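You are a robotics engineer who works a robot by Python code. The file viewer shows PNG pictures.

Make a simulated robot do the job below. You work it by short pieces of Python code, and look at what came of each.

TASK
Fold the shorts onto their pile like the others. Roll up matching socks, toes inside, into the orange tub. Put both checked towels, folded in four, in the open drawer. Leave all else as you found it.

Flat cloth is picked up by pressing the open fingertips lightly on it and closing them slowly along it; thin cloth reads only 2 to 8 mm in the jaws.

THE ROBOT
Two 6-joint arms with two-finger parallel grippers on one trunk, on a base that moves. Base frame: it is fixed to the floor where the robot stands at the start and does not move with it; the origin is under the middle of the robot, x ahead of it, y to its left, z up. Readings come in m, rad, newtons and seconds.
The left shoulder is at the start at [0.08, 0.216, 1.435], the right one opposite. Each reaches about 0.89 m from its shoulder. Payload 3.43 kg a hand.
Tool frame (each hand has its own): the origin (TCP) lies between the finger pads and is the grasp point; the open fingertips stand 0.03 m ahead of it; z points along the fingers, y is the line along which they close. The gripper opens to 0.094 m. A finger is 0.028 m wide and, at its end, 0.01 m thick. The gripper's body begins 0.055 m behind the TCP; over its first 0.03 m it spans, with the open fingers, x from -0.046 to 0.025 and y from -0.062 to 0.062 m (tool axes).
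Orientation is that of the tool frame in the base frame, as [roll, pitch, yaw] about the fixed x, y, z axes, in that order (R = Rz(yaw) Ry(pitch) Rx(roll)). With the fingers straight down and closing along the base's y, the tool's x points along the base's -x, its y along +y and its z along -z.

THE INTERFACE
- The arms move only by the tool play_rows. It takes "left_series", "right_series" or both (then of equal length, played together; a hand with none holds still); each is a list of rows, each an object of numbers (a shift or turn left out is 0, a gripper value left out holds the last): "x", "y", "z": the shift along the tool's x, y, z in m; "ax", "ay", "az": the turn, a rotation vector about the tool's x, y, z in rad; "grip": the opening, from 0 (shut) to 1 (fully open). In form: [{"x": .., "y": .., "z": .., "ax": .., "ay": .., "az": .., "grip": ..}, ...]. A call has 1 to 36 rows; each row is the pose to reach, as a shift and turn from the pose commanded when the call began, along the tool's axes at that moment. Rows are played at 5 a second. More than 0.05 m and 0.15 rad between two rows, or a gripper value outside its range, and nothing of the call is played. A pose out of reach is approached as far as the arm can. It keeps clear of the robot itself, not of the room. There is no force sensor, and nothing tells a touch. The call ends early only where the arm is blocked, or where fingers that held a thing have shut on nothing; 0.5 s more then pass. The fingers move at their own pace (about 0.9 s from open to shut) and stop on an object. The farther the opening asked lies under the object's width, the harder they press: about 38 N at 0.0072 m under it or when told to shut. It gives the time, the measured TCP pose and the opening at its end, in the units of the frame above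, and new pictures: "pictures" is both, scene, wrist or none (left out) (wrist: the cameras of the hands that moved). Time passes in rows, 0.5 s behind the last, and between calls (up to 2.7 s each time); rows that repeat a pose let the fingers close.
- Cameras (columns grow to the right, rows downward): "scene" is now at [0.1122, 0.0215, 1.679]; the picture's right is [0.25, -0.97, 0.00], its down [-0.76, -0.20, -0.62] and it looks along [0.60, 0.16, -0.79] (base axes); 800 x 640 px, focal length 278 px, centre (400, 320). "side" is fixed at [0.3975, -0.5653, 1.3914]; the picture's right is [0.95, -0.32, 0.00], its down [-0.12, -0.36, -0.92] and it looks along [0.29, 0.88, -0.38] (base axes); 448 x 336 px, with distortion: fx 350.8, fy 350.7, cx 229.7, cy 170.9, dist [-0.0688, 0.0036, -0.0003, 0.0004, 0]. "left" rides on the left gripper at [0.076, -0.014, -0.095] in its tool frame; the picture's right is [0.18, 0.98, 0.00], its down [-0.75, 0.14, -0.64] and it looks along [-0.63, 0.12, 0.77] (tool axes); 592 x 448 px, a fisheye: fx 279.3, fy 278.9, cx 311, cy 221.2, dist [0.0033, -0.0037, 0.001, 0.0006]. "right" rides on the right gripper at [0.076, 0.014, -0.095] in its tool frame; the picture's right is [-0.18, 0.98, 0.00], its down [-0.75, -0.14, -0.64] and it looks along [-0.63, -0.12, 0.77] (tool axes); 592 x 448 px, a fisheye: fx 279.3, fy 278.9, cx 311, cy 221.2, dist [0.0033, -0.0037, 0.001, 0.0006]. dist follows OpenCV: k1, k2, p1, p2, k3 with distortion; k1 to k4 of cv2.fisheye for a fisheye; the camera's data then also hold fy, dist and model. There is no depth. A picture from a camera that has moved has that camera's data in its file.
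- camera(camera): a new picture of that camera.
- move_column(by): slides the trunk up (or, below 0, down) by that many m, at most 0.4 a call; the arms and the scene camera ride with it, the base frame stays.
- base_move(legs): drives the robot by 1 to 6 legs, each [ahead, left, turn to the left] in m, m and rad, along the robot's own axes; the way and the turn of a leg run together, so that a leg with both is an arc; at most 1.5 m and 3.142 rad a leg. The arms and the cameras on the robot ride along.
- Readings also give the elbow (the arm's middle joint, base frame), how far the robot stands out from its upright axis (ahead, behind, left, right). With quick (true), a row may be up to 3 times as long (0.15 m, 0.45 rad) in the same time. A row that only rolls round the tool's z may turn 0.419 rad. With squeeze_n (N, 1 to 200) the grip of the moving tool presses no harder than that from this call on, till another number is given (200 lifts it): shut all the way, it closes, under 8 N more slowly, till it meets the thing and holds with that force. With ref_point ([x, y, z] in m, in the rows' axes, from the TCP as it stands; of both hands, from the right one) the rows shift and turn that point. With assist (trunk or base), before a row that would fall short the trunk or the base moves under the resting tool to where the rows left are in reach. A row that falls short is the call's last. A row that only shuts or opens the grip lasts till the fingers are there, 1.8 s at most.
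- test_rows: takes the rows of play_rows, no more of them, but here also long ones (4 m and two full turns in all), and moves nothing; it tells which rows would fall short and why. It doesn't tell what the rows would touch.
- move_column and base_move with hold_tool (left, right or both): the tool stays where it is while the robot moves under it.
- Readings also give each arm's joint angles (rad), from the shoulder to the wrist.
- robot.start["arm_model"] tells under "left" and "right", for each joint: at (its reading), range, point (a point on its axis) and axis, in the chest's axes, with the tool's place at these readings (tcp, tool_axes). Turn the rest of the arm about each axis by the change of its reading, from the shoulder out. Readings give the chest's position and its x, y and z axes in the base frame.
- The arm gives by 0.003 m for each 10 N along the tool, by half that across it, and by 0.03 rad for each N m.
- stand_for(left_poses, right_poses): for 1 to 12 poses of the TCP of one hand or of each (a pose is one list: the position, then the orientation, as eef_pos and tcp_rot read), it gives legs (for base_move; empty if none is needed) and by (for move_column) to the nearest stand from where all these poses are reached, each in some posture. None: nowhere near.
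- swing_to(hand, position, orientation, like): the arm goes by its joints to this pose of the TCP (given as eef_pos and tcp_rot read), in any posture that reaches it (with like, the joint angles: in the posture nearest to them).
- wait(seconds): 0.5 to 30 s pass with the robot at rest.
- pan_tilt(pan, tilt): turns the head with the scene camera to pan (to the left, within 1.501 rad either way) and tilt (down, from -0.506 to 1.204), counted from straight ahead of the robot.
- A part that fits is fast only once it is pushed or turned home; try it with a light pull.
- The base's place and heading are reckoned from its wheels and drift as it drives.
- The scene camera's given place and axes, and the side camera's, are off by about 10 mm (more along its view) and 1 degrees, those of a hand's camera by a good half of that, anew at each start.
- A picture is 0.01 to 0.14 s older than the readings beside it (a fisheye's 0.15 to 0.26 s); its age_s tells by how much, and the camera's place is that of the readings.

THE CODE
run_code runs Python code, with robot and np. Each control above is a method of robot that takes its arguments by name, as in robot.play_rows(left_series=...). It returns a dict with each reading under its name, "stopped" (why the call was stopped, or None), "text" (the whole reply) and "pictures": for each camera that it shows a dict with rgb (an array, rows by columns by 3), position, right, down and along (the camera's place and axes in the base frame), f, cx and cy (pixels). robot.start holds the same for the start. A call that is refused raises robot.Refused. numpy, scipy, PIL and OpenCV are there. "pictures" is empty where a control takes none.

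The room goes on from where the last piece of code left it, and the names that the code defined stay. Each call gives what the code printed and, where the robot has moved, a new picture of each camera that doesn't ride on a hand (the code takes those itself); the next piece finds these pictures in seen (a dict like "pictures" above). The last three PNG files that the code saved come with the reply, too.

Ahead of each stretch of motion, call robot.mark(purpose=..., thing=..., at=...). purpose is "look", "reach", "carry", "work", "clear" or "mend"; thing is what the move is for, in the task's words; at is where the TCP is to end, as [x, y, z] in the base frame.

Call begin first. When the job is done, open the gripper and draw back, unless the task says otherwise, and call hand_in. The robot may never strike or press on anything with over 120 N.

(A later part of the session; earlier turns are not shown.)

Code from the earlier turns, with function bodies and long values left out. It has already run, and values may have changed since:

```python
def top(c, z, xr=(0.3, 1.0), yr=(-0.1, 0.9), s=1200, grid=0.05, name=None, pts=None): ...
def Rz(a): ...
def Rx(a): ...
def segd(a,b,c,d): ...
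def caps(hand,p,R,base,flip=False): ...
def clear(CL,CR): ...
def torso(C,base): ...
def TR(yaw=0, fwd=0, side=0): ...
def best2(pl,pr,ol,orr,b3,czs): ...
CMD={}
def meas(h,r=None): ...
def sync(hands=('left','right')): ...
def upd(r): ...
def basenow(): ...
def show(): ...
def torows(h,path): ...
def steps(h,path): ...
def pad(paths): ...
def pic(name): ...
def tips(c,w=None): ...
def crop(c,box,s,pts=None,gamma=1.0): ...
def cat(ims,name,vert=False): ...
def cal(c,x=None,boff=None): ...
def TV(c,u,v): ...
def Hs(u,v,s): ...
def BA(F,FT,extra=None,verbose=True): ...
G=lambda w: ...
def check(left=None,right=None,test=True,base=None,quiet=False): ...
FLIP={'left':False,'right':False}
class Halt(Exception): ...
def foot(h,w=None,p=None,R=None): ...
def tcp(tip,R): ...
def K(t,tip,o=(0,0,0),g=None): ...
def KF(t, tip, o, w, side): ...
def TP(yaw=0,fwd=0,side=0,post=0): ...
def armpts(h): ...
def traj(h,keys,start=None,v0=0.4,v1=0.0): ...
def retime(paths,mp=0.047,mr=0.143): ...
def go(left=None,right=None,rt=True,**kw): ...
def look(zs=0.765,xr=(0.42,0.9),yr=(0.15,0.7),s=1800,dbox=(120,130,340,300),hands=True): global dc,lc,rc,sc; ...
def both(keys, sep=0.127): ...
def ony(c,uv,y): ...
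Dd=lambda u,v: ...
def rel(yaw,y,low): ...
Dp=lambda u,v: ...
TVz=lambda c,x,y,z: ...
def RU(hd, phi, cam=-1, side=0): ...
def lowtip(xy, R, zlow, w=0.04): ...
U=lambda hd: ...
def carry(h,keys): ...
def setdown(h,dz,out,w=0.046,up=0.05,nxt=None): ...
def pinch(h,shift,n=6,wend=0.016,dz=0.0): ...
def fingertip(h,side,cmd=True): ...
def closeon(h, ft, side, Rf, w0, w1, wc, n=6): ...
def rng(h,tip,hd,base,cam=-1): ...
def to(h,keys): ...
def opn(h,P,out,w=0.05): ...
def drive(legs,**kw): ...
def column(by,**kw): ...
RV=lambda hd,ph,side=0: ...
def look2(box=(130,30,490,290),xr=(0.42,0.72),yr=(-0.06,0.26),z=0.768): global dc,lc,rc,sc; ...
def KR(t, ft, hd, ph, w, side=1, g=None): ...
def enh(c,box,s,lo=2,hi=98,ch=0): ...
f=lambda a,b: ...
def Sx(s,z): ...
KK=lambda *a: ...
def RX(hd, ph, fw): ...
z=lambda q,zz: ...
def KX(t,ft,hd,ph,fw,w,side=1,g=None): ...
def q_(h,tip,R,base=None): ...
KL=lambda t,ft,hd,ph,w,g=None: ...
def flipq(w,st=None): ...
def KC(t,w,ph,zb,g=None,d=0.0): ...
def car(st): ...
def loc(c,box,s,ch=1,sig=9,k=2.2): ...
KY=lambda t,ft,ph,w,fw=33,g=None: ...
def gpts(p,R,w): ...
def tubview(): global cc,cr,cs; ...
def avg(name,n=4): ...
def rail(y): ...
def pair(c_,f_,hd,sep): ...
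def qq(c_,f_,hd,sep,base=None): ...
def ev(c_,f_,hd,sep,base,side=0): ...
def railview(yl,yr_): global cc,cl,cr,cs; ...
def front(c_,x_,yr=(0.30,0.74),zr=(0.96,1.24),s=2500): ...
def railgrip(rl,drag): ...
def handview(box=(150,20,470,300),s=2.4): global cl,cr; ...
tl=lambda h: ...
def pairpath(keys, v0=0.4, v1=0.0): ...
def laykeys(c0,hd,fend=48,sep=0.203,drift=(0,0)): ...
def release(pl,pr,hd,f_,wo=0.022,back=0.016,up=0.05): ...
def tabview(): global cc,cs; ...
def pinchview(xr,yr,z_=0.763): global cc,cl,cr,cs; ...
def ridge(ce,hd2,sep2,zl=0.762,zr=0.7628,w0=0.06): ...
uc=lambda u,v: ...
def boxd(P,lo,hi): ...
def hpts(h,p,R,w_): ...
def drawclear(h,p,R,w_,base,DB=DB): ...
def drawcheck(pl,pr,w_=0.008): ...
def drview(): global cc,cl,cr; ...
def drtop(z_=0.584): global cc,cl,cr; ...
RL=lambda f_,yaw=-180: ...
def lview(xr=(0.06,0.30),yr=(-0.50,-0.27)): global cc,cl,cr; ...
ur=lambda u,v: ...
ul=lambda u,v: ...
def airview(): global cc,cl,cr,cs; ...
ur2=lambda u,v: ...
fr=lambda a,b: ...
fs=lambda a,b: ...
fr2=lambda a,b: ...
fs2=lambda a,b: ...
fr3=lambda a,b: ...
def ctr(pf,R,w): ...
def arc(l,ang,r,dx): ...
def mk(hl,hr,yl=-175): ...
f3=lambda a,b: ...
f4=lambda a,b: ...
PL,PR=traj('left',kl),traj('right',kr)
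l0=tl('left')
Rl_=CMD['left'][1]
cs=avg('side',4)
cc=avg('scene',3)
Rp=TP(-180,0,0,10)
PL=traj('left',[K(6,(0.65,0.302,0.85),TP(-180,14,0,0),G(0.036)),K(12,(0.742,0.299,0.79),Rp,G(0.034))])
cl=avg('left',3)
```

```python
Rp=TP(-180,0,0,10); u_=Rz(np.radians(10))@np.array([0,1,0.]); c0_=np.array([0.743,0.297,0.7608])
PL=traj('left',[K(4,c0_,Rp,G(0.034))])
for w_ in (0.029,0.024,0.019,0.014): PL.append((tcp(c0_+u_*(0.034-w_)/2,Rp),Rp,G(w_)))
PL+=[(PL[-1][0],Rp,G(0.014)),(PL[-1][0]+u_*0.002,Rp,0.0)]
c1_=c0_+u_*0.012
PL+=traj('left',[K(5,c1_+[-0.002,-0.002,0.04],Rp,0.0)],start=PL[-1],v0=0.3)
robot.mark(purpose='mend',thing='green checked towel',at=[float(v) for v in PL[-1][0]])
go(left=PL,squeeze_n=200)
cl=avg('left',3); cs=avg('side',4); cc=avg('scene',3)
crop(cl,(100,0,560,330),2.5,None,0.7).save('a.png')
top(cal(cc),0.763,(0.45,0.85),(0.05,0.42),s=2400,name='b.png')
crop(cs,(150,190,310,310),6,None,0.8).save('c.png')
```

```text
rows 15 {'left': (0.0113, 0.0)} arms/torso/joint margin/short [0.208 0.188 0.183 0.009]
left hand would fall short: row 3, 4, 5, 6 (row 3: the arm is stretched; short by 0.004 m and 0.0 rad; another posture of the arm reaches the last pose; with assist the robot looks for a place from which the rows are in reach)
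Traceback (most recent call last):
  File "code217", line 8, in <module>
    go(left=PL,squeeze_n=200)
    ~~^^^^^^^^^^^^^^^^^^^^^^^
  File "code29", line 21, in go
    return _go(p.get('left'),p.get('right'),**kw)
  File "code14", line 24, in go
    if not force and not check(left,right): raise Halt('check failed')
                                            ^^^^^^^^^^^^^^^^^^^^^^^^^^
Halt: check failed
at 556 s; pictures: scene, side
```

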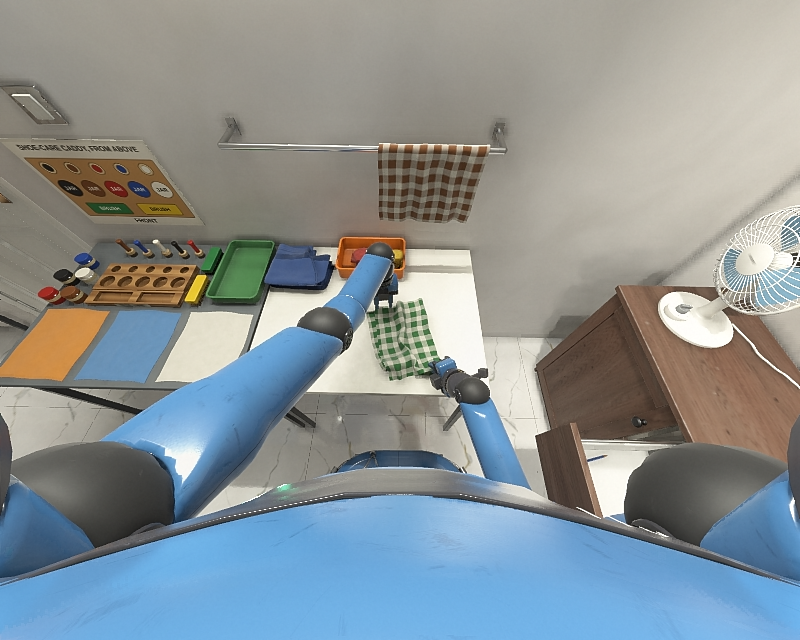

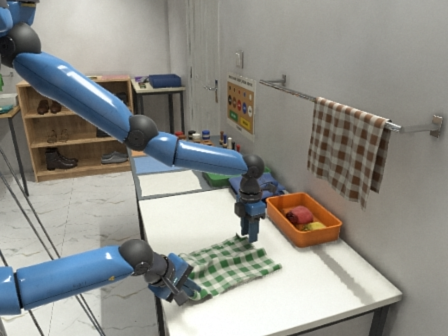

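```python
Rp=TP(-180,7,0,10); c0_=np.array([0.747,0.297,0.7619])
PL=traj('left',[K(4,c0_,Rp,G(0.034))])
for w_ in (0.029,0.024,0.019,0.014): PL.append((tcp(c0_+u_*(0.034-w_)/2,Rp),Rp,G(w_)))
PL+=[(PL[-1][0],Rp,G(0.014)),(PL[-1][0]+u_*0.002,Rp,0.0)]
c1_=c0_+u_*0.012
PL+=traj('left',[K(5,c1_+[-0.002,-0.002,0.04],Rp,0.0)],start=PL[-1],v0=0.3)
robot.mark(purpose='mend',thing='green checked towel',at=[float(v) for v in PL[-1][0]])
go(left=PL,squeeze_n=200)
cl=avg('left',3); cs=avg('side',4); cc=avg('scene',3)
crop(cl,(100,0,560,330),2.5,None,0.7).save('a.png')
top(cal(cc),0.763,(0.45,0.85),(0.05,0.42),s=2400,name='b.png')
crop(cs,(150,190,310,310),6,None,0.8).save('c.png')
```

```text
rows 15 {'left': (0.0113, 0.041)} arms/torso/joint margin/short [0.184 0.162 0.278 0.   ]
every row is in reach
t 559.2 stopped None base [0.1033, 0.2162, 0.041] chest z 1.3605
  left [0.7393 0.3064 0.8324] err mm [-0.   0.2  0.7] rot err [0.001 0.003 0.002] w 0.0025 q [-0.288, 0.623, 0.0, 0.902, -0.051, -1.417, -2.717]
  right [0.5193 0.1243 0.799 ] err mm [-0.5  0.1  0. ] rot err [-0.    -0.004 -0.   ] w 0.006 q [-0.236, -0.377, 0.0, 1.894, 0.164, -0.829, -1.829]
wall 12.7
at 559 s; pictures: scene, side, a.png, b.png, c.png
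```

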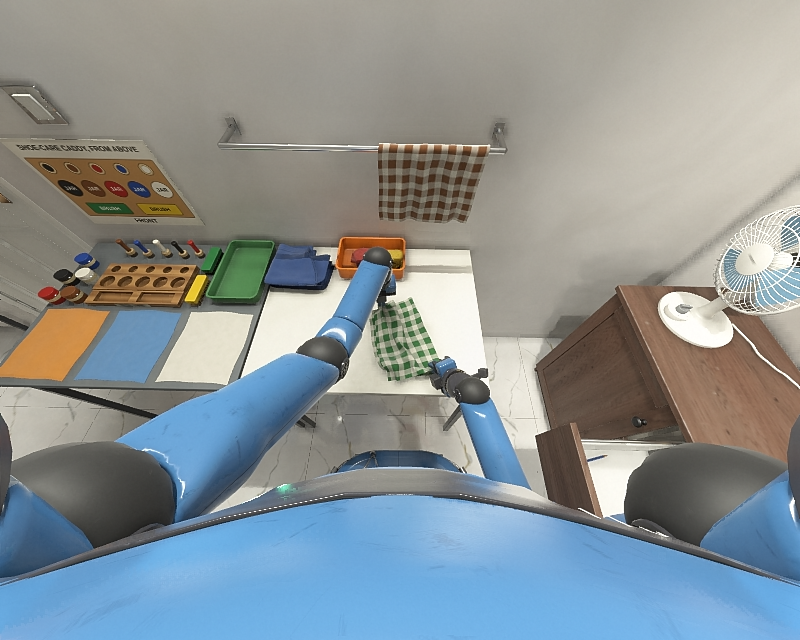

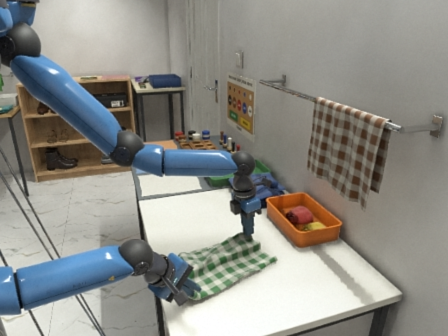

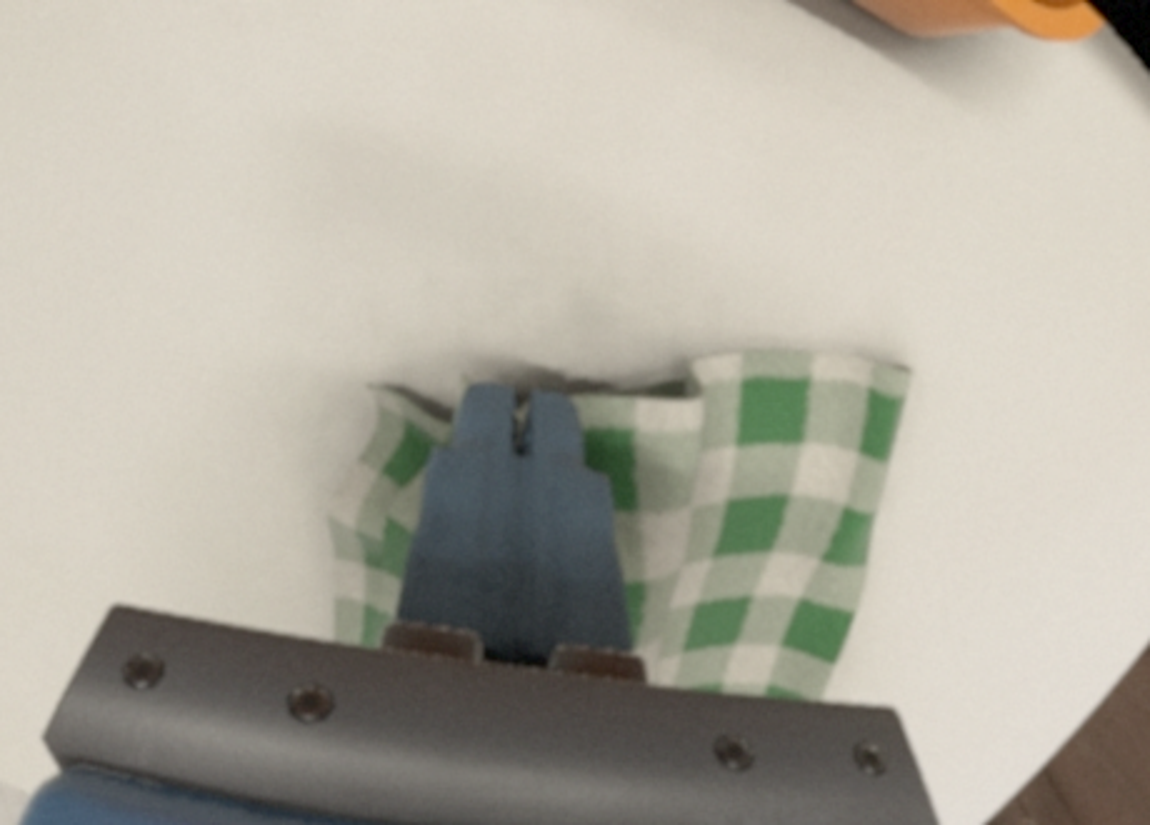

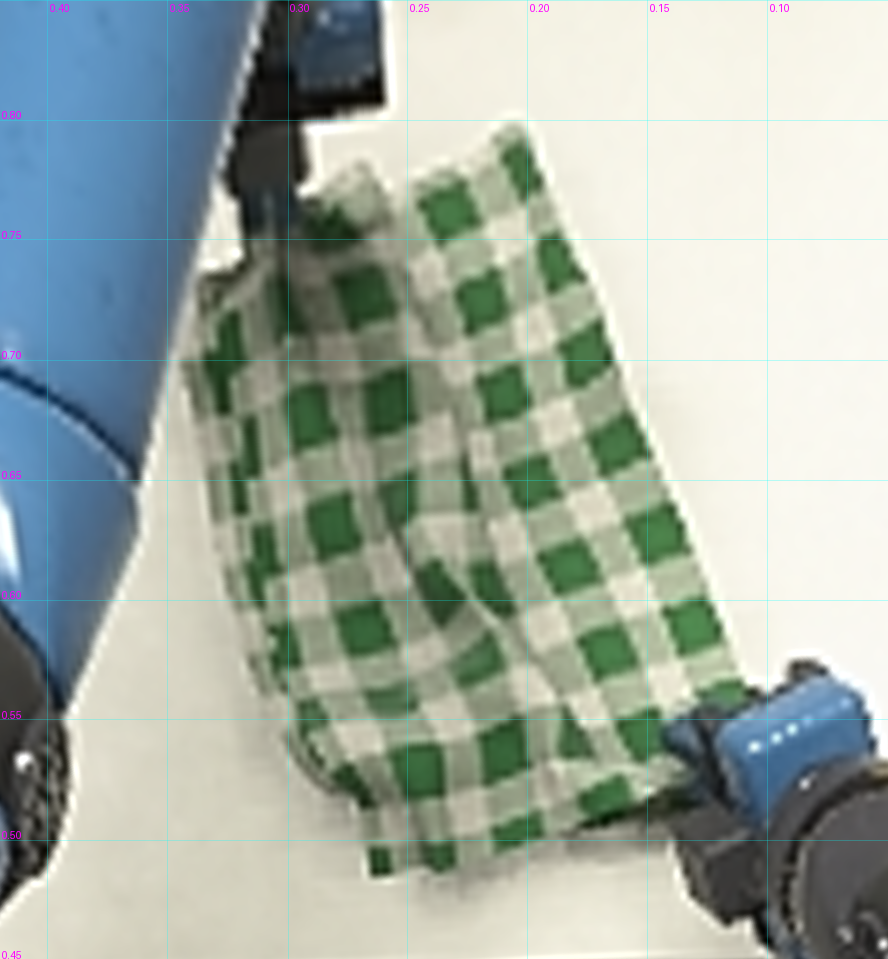

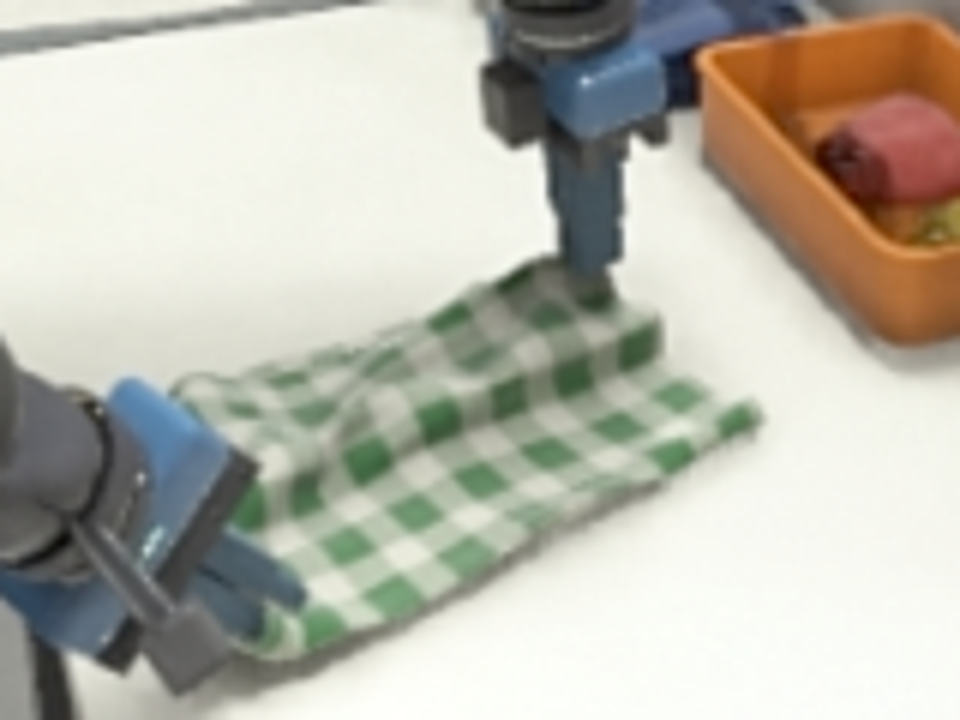

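```python
Rp=CMD['left'][1]; l0=tl('left')
Rq=TP(-180,20,0,20)
PL=traj('left',[K(4,l0+[0,0,-0.028],Rp,0.0),K(7,l0+[-0.002,0.008,-0.03],Rp,G(0.026)),K(10,l0+[0,0.004,0.004],TP(-180,10,0,12),G(0.034)),K(17,(0.757,0.196,0.797),Rq,G(0.04))])
robot.mark(purpose='mend',thing='green checked towel',at=[float(v) for v in PL[-1][0]])
go(left=PL)
cl=avg('left',3); cs=avg('side',4); cc=avg('scene',3)
crop(cl,(100,0,560,330),2.5,None,0.7).save('a.png')
top(cal(cl),0.765,(0.66,0.84),(0.12,0.38),s=4000,grid=0.02,name='b.png')
top(cal(cc),0.763,(0.45,0.85),(0.05,0.42),s=2400,name='c.png')
```

```text
rows 17 {'left': (0.0245, 0.043)} arms/torso/joint margin/short [0.118 0.141 0.275 0.   ]
every row is in reach
t 563.4 stopped None base [0.1033, 0.2162, 0.041] chest z 1.3605
  left [0.7471 0.1927 0.8259] err mm [-0.3  0.2  0.7] rot err [-0.002  0.002 -0.001] w 0.04 q [-0.529, 0.721, 0.0, 0.67, -0.276, -1.164, -2.229]
  right [0.5193 0.1243 0.799 ] err mm [-0.5  0.1  0. ] rot err [-0.    -0.004 -0.   ] w 0.006 q [-0.236, -0.377, 0.0, 1.894, 0.164, -0.829, -1.829]
wall 13.4
at 563 s; pictures: scene, side, a.png, b.png, c.png
```

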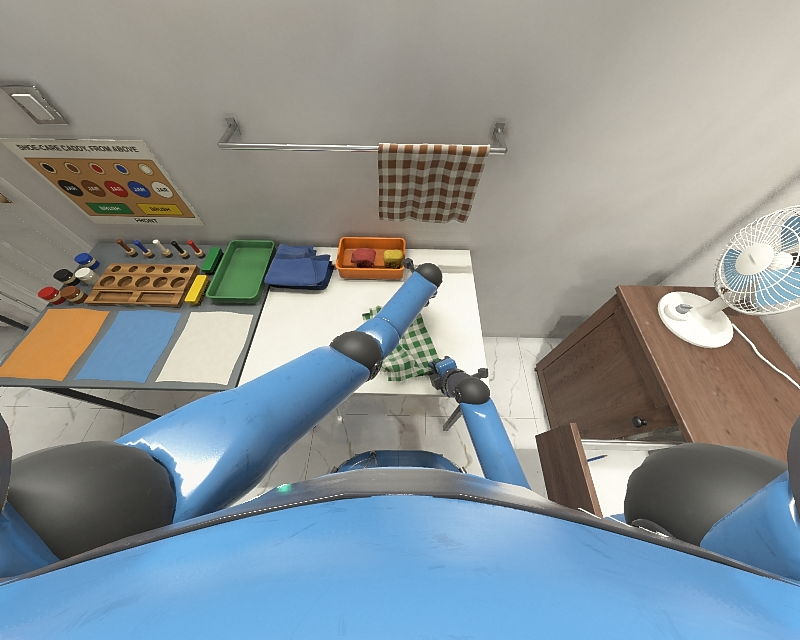

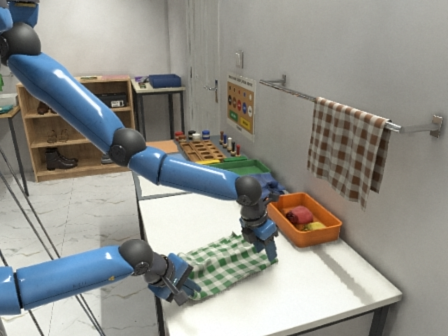

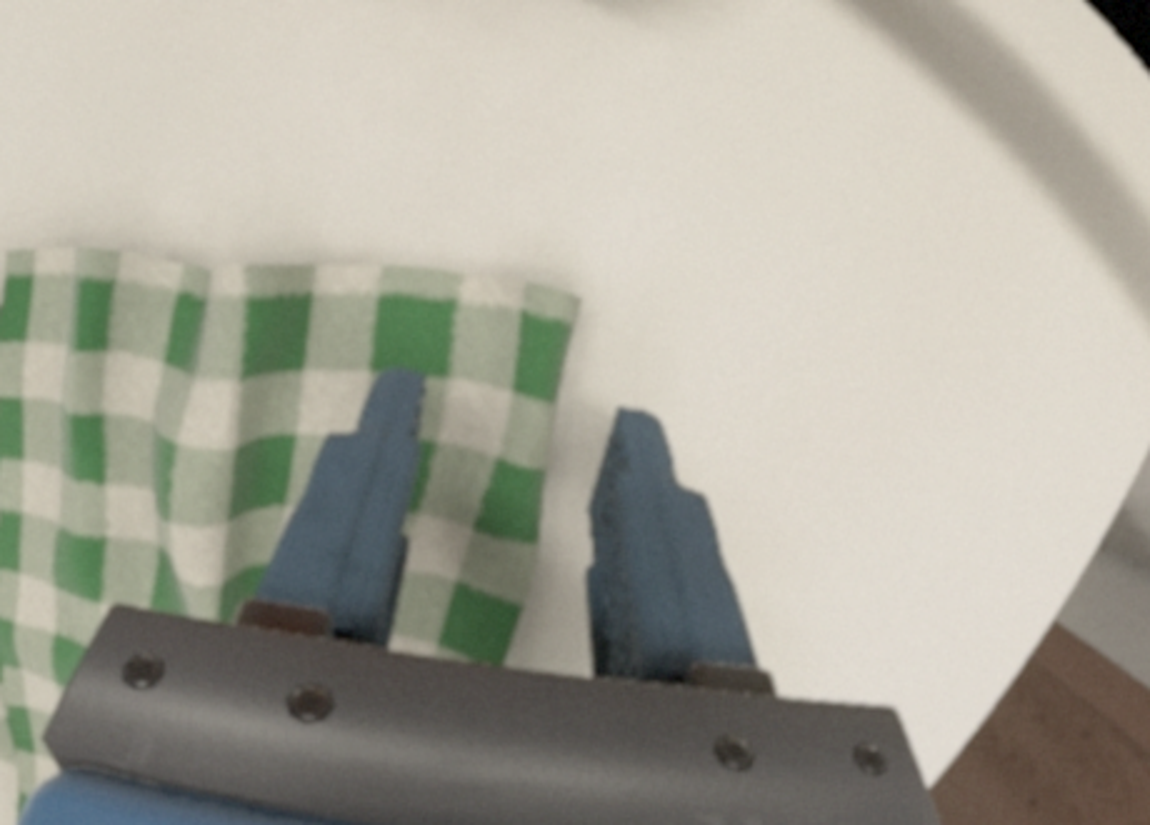

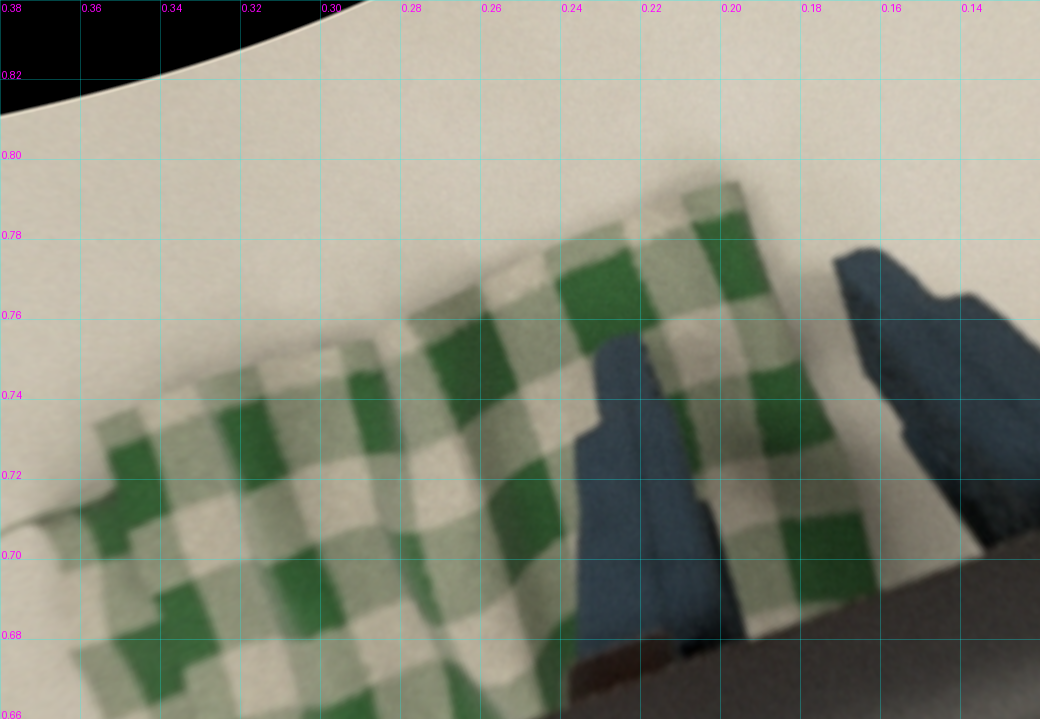

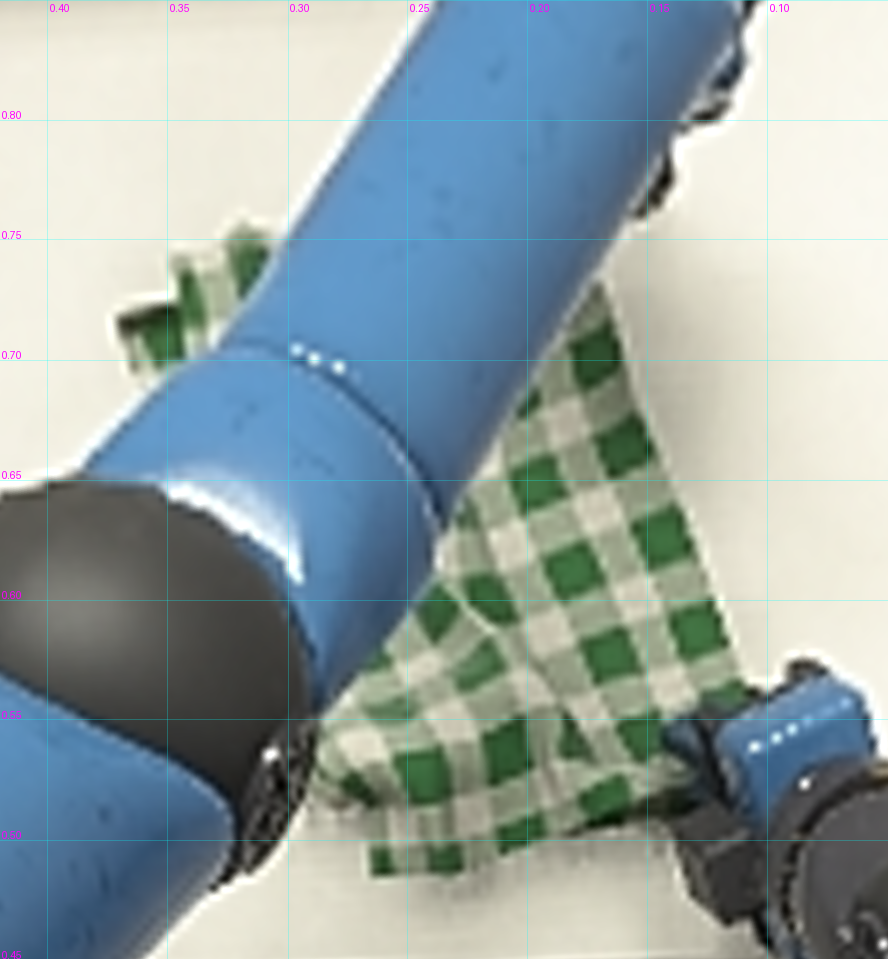

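```python
Rp=TP(-180,9,0,19)
PL=traj('left',[K(4,(0.757,0.26,0.808),TP(-180,15,0,20),G(0.034)),K(8,(0.753,0.328,0.795),Rp,G(0.028))])
robot.mark(purpose='mend',thing='green checked towel',at=[float(v) for v in PL[-1][0]])
clA=cl
go(left=PL)
cl=avg('left',3); cc=avg('scene',3)
crop(cl,(160,60,480,280),3.5,None,0.7).save('a.png')
top(cal(cl),0.763,(0.66,0.80),(0.24,0.42),s=5500,grid=0.02,name='b.png')
top(cal(cc),0.763,(0.45,0.85),(0.05,0.42),s=2400,name='c.png')
```

```text
rows 8 {'left': (0.0231, 0.035)} arms/torso/joint margin/short [0.124 0.146 0.421 0.   ]
every row is in reach
t 565.4 stopped None base [0.1033, 0.2162, 0.041] chest z 1.3605
  left [0.7484 0.3266 0.8252] err mm [-0.2  0.1  0.6] rot err [ 0.003  0.003 -0.001] w 0.028 q [-0.262, 0.628, 0.0, 0.867, -0.086, -1.363, -2.581]
  right [0.5194 0.1243 0.7989] err mm [-0.4  0.1 -0.1] rot err [-0.    -0.004 -0.   ] w 0.006 q [-0.236, -0.377, 0.0, 1.894, 0.164, -0.829, -1.829]
wall 7.0
at 565 s; pictures: scene, side, a.png, b.png, c.png
```

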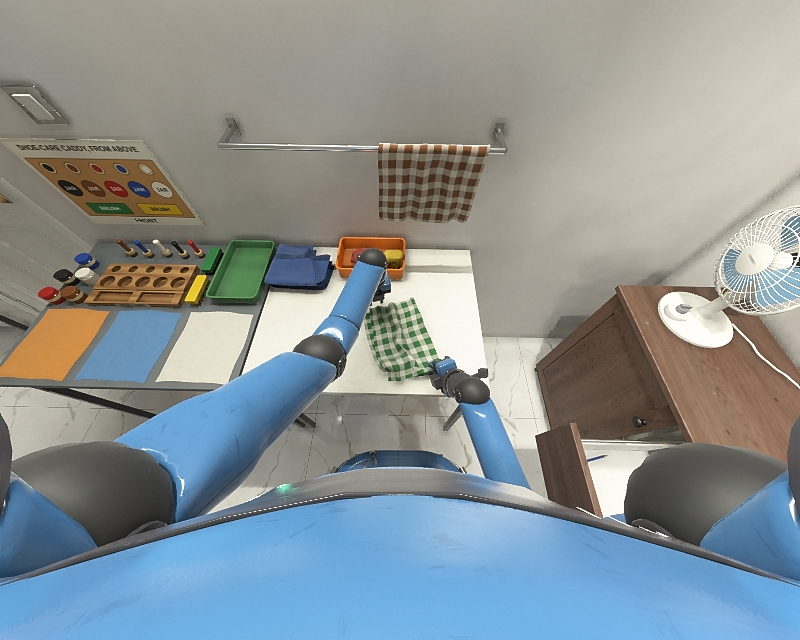

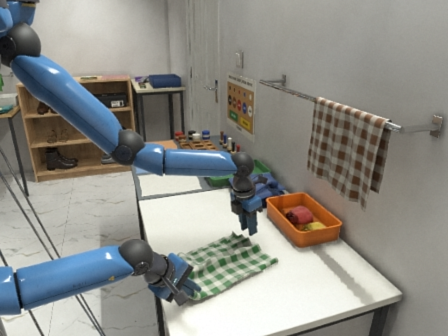

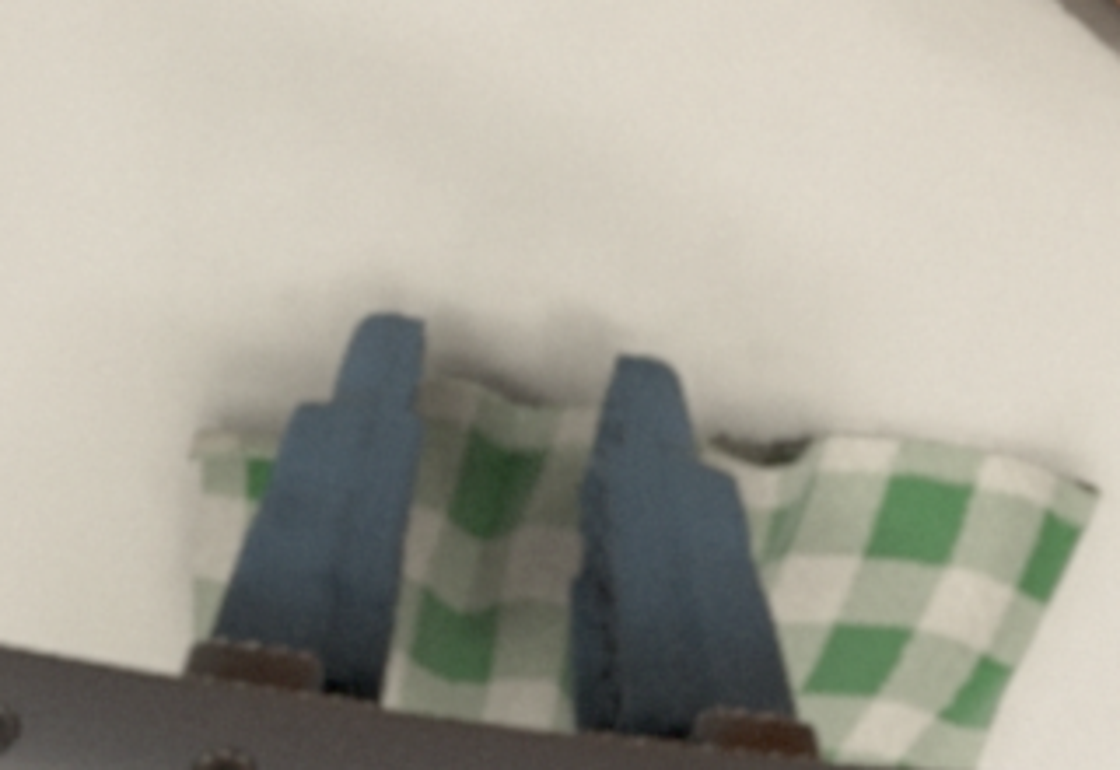

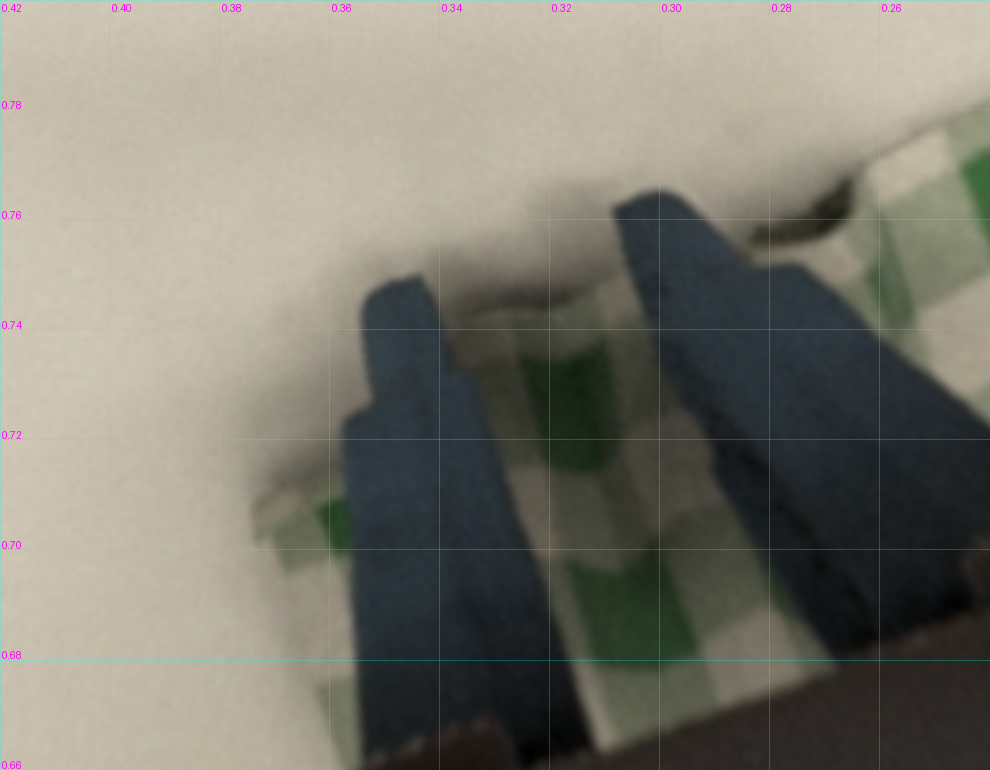

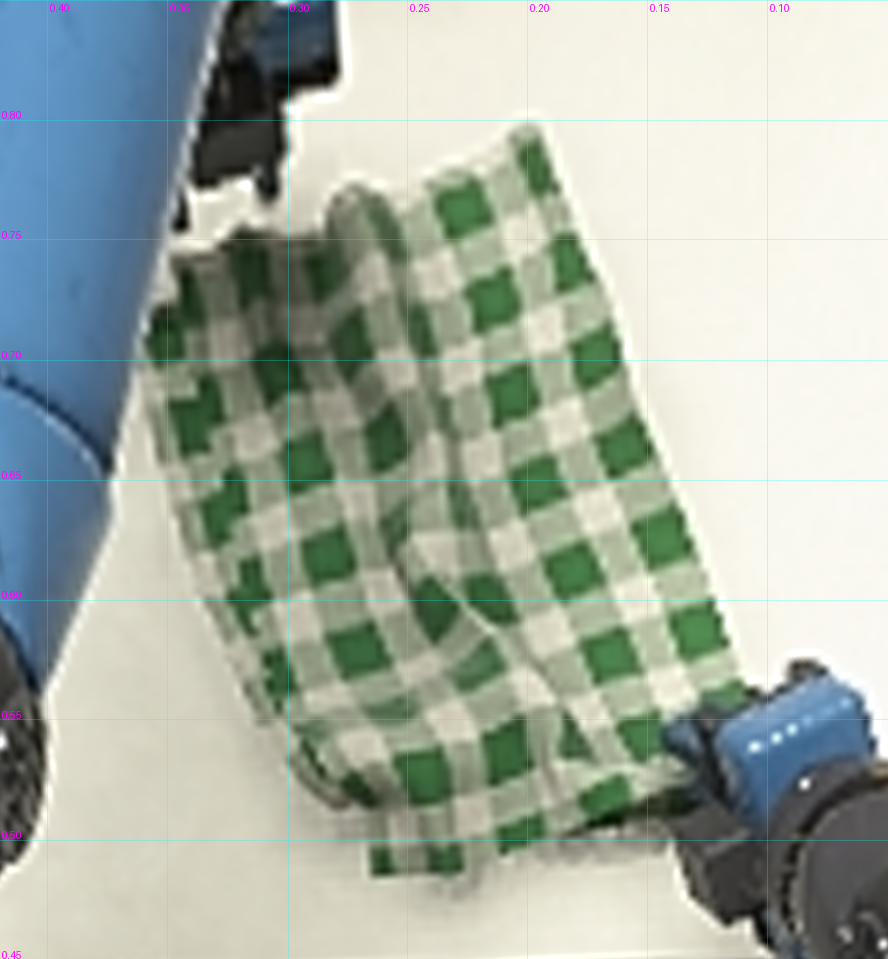

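```python
Rp=TP(-180,9,0,19); c0_=np.array([0.7485,0.3255,0.7625])
PL=traj('left',[K(4,c0_,Rp,G(0.028))])
for w_ in (0.023,0.018,0.014): PL.append((PL[-1][0],Rp,G(w_)))
PL+=[(PL[-1][0],Rp,G(0.014)),(PL[-1][0],Rp,0.0)]
PL+=traj('left',[K(4,c0_+[-0.002,-0.002,0.02],Rp,0.0)],start=PL[-1],v0=0.3)
robot.mark(purpose='mend',thing='green checked towel',at=[float(v) for v in PL[-1][0]])
go(left=PL,squeeze_n=200)
p_,R_=CMD['right']; hd_=27; f_=40
uu=np.array([np.cos(np.radians(hd_)),np.sin(np.radians(hd_)),0]); nn=uu*np.cos(np.radians(f_))+[0,0,np.sin(np.radians(f_))]
t0=tl('right'); Ra=TP(0,0,0,15)
PR=traj('right',[K(2,t0+nn*0.006,R_,G(0.02)),K(3,t0+nn*0.007,R_,G(0.02)),K(7,t0+nn*0.007-0.03*uu+[0,0,0.008],R_,G(0.02)),K(10,t0-0.035*uu+[0,0.005,0.045],TP(80,34,0,25),G(0.024)),K(21,(0.49,0.232,0.80),Ra,G(0.03))])
check(right=PR)
```

```text
rows 13 {'left': (0.0111, 0.0)} arms/torso/joint margin/short [0.191 0.163 0.424 0.   ]
every row is in reach
t 574.3 stopped None base [0.1033, 0.2162, 0.041] chest z 1.3605
  left [0.742  0.3223 0.8123] err mm [-0.1  0.3  0.2] rot err [ 0.002 -0.004  0.   ] w 0.0035 q [-0.272, 0.611, 0.0, 0.855, -0.087, -1.33, -2.567]
  right [0.5194 0.1243 0.799 ] err mm [-0.4  0.1  0. ] rot err [-0.    -0.004 -0.   ] w 0.006 q [-0.236, -0.377, 0.0, 1.894, 0.164, -0.831, -1.829]
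wall 47.6
rows 21 {'right': (0.016, 0.213)} arms/torso/joint margin/short [0.02  0.022 0.214 0.   ]
every row is in reach
at 574 s; pictures: scene, side
```

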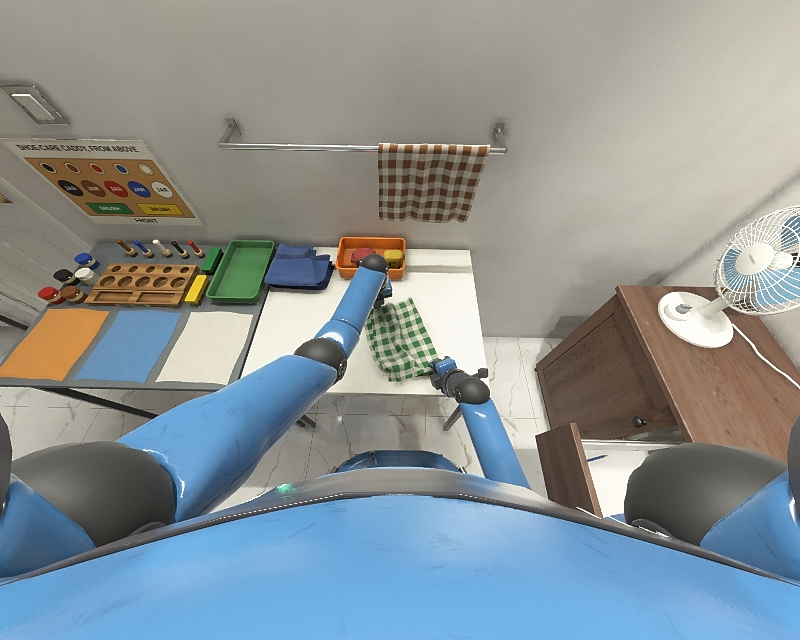

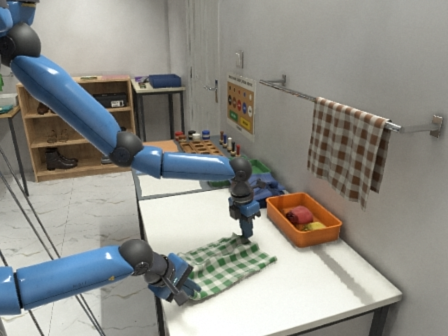

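```python
for f_,s_ in ((0,0),(15,0),(25,0),(35,0),(20,20)):
    out=[]
    for dz,dy in ((0,0),(0.12,-0.07)):
        Ra=TP(0,f_,s_,15); pa=tcp(np.array([0.495,0.235+dy,0.765+dz]),Ra); Cq,q,sh,mar=caps('right',pa,Ra,basenow(),FLIP['right'])
        Cl_,_,_,_=caps('left',CMD['left'][0]+[0.02 if dz else 0,dy,dz],CMD['left'][1],basenow(),FLIP['left'])
        out+=[round(clear(Cl_,Cq),3),round(torso(Cq,basenow()),3),round(mar,2)]
    print(f_,s_,out)
cl=avg('left',3); crop(cl,(160,60,480,280),3.5,None,0.7).save('a.png')
```

```text
0 0 [np.float64(0.027), np.float64(0.025), np.float64(0.33), np.float64(0.04), np.float64(0.031), np.float64(-0.07)]
15 0 [np.float64(0.06), np.float64(0.021), np.float64(0.57), np.float64(0.075), np.float64(0.026), np.float64(0.21)]
25 0 [np.float64(0.084), np.float64(0.018), np.float64(0.76), np.float64(0.091), np.float64(0.025), np.float64(0.31)]
35 0 [np.float64(0.106), np.float64(0.014), np.float64(0.76), np.float64(0.11), np.float64(0.024), np.float64(0.29)]
20 20 [np.float64(0.136), np.float64(0.027), np.float64(0.75), np.float64(0.117), np.float64(0.024), np.float64(0.34)]
at 574 s; pictures: a.png
```

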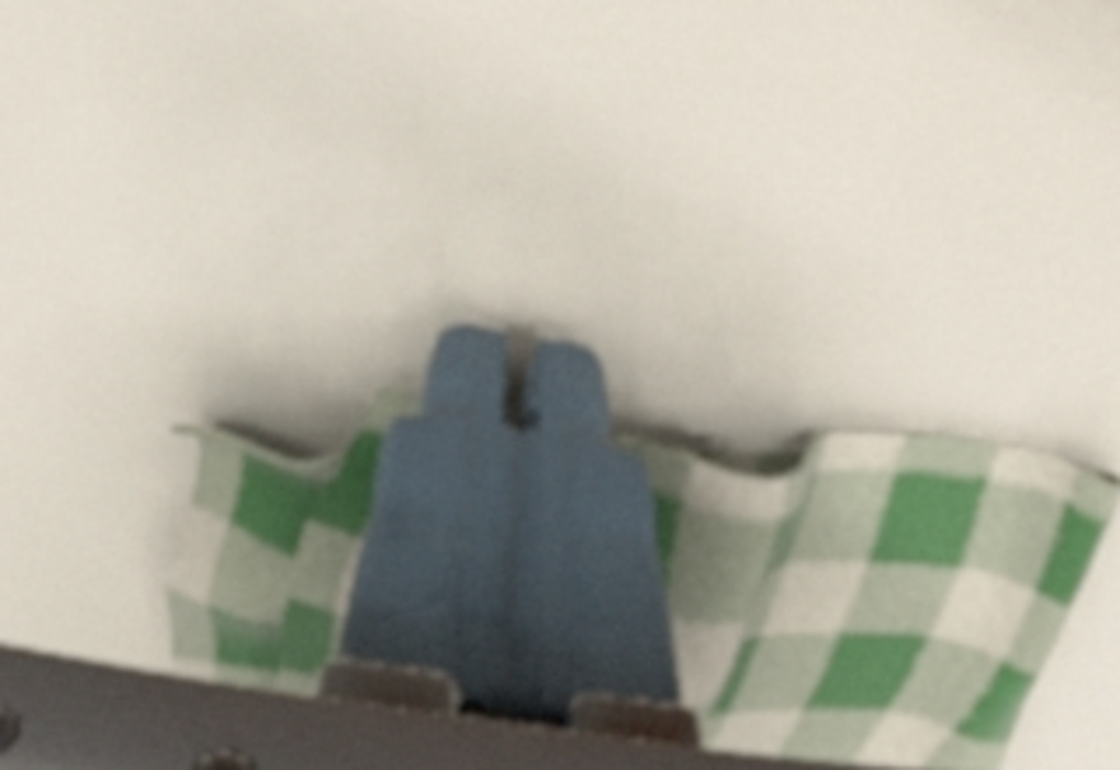

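```python
cs=avg('side',8); cc=avg('scene',6); cl=avg('left',8)
crop(cs,(220,222,275,262),18,None,0.8).save('a.png')
crop(cl,(200,155,300,260),10,None,0.7).save('b.png')
crop(clA,(40,80,160,200),8,None,0.7).save('c.png')
```

```text
at 574 s; pictures: a.png, b.png, c.png
```

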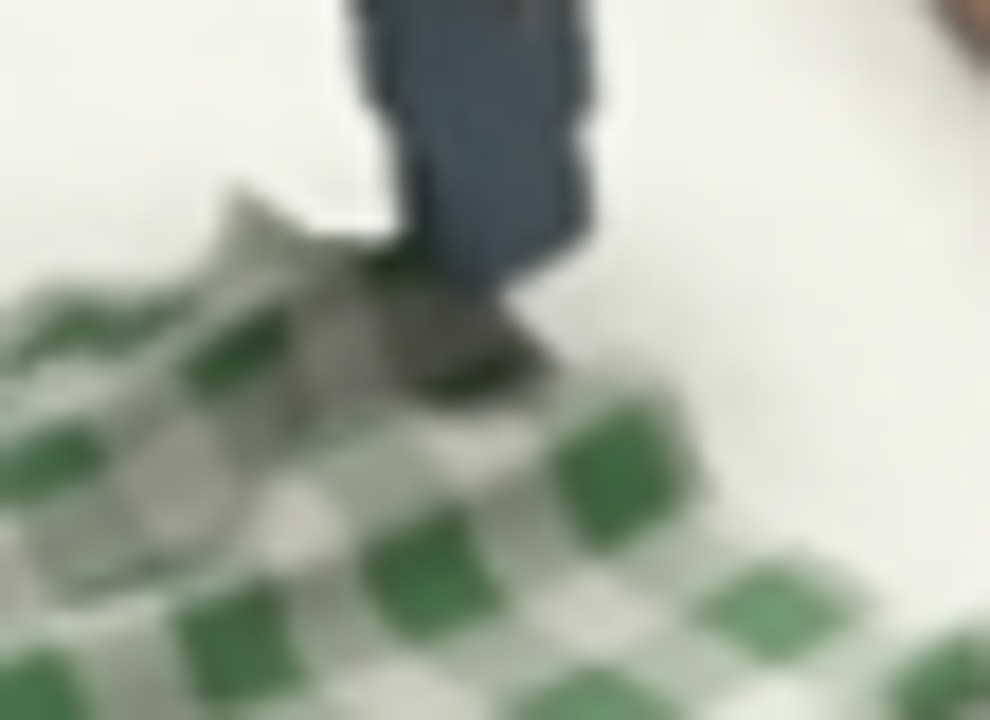

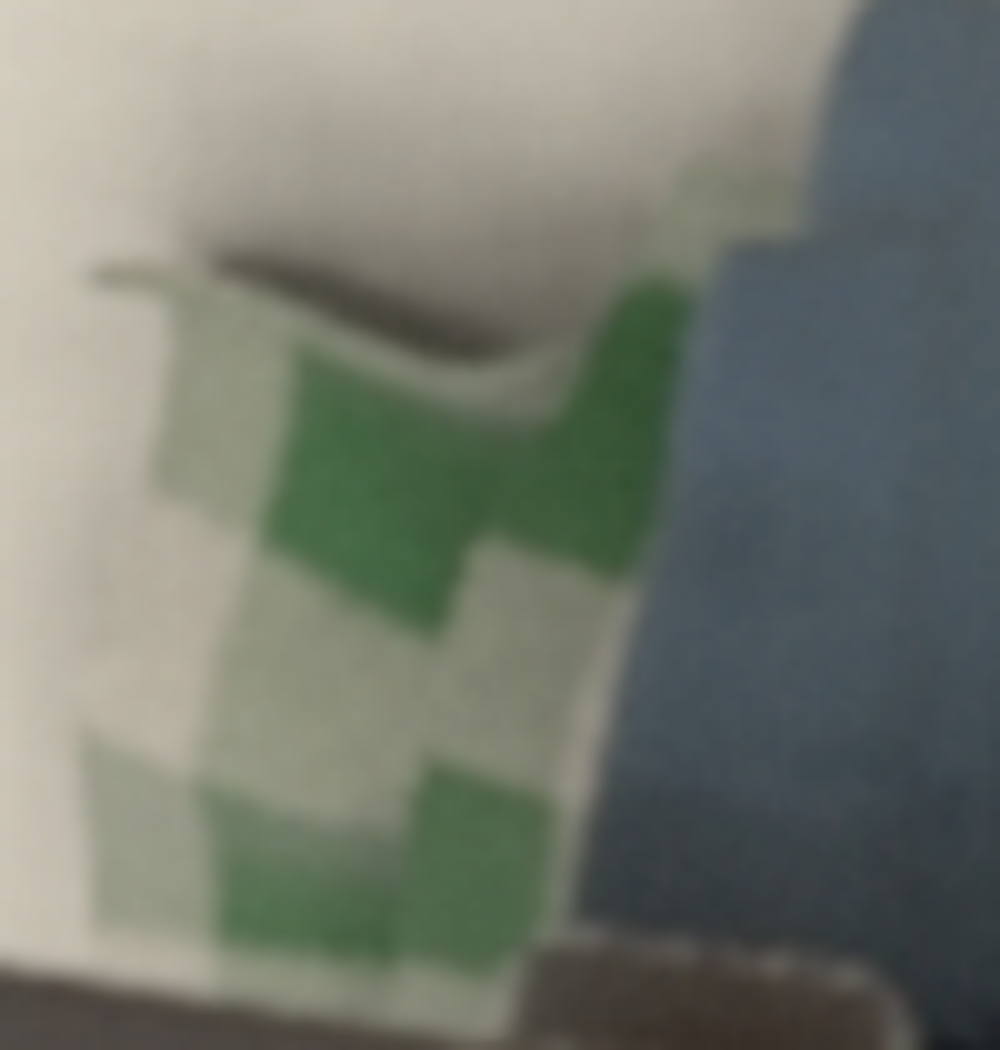

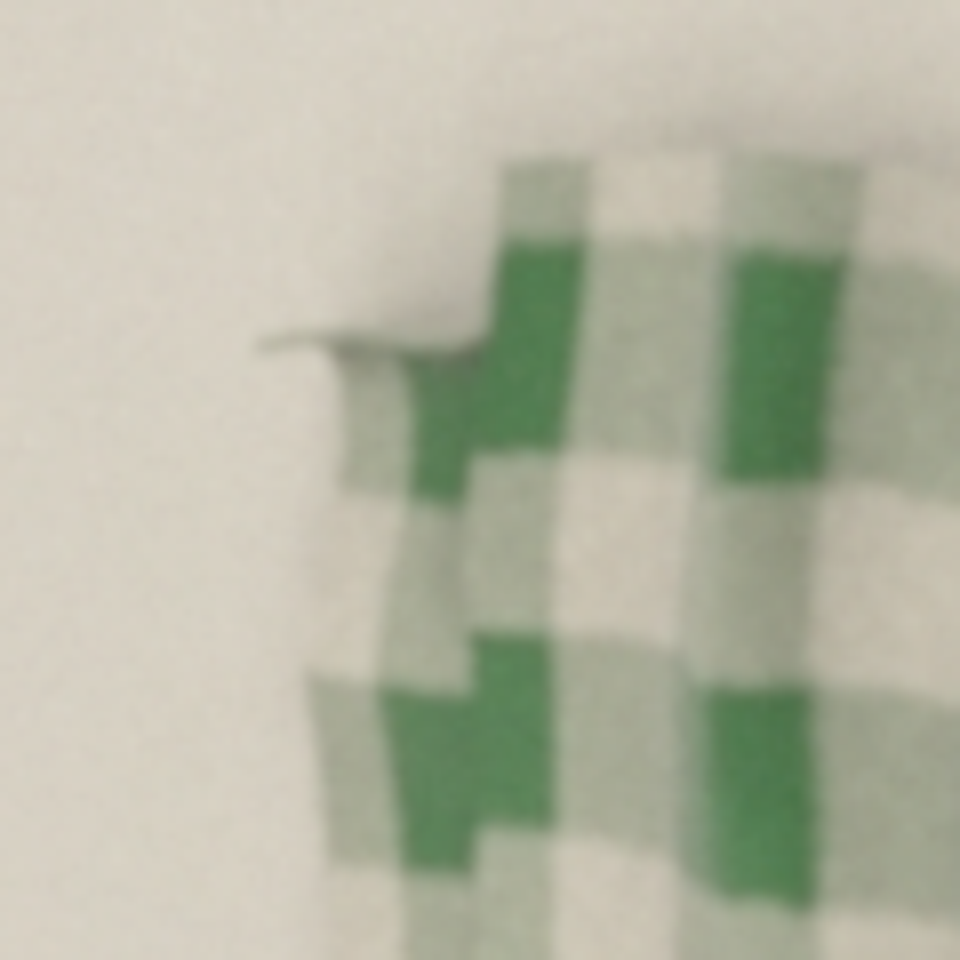

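```python
p_,R_=CMD['right']; t0=tl('right'); Ra=TP(90,27,0,19)
PR=traj('right',[K(2,t0+nn*0.006,R_,G(0.02)),K(3,t0+nn*0.007,R_,G(0.02)),K(7,t0+nn*0.007-0.03*uu+[0,0,0.008],R_,G(0.02)),K(10,t0-0.028*uu+[0,0.0,0.045],TP(90,36,0,25),G(0.02)),K(16,(0.65,0.16,0.83),TP(90,30,0,21),G(0.014)),K(22,(0.762,0.207,0.79),Ra,G(0.014))])
l0=tl('left')
PL=traj('left',[K(12,l0,CMD['left'][1],0.0),K(20,l0,TP(-180,9,-16,19),0.0)],v0=0)
if check(PL,PR):
    robot.mark(purpose='mend',thing='green checked towel',at=[float(v) for v in PR[-1][0]])
    go(PL,PR)
    cr=avg('right',3); cc=avg('scene',3); cs=avg('side',4)
    crop(cr,(60,0,560,400),2.2,None,0.7).save('a.png')
    top(cal(cc),0.763,(0.45,0.85),(0.05,0.42),s=2400,name='b.png')
    crop(cs,(150,190,310,310),6,None,0.8).save('c.png')
```

```text
rows 22 {'left': (0.0015, 0.051), 'right': (0.0321, 0.032)} arms/torso/joint margin/short [0.032 0.022 0.303 0.   ]
every row is in reach
rows 22 {'left': (0.0015, 0.051), 'right': (0.0321, 0.032)} arms/torso/joint margin/short [0.032 0.022 0.303 0.   ]
every row is in reach
t 579.0 stopped None base [0.1033, 0.2162, 0.041] chest z 1.3605
  left [0.7387 0.3301 0.8112] err mm [-0.7  0.4  0.2] rot err [0.001 0.002 0.   ] w 0.0032 q [-0.168, 0.494, 0.0, 1.028, 0.185, -1.26, -2.698]
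  right [0.7484 0.2028 0.8171] err mm [-0.7  0.2  0.4] rot err [ 0.003 -0.003  0.   ] w 0.014 q [-0.3, 0.41, 0.0, 1.141, -0.005, -1.077, -1.557]
wall 16.3
at 579 s; pictures: scene, side, a.png, b.png, c.png
```

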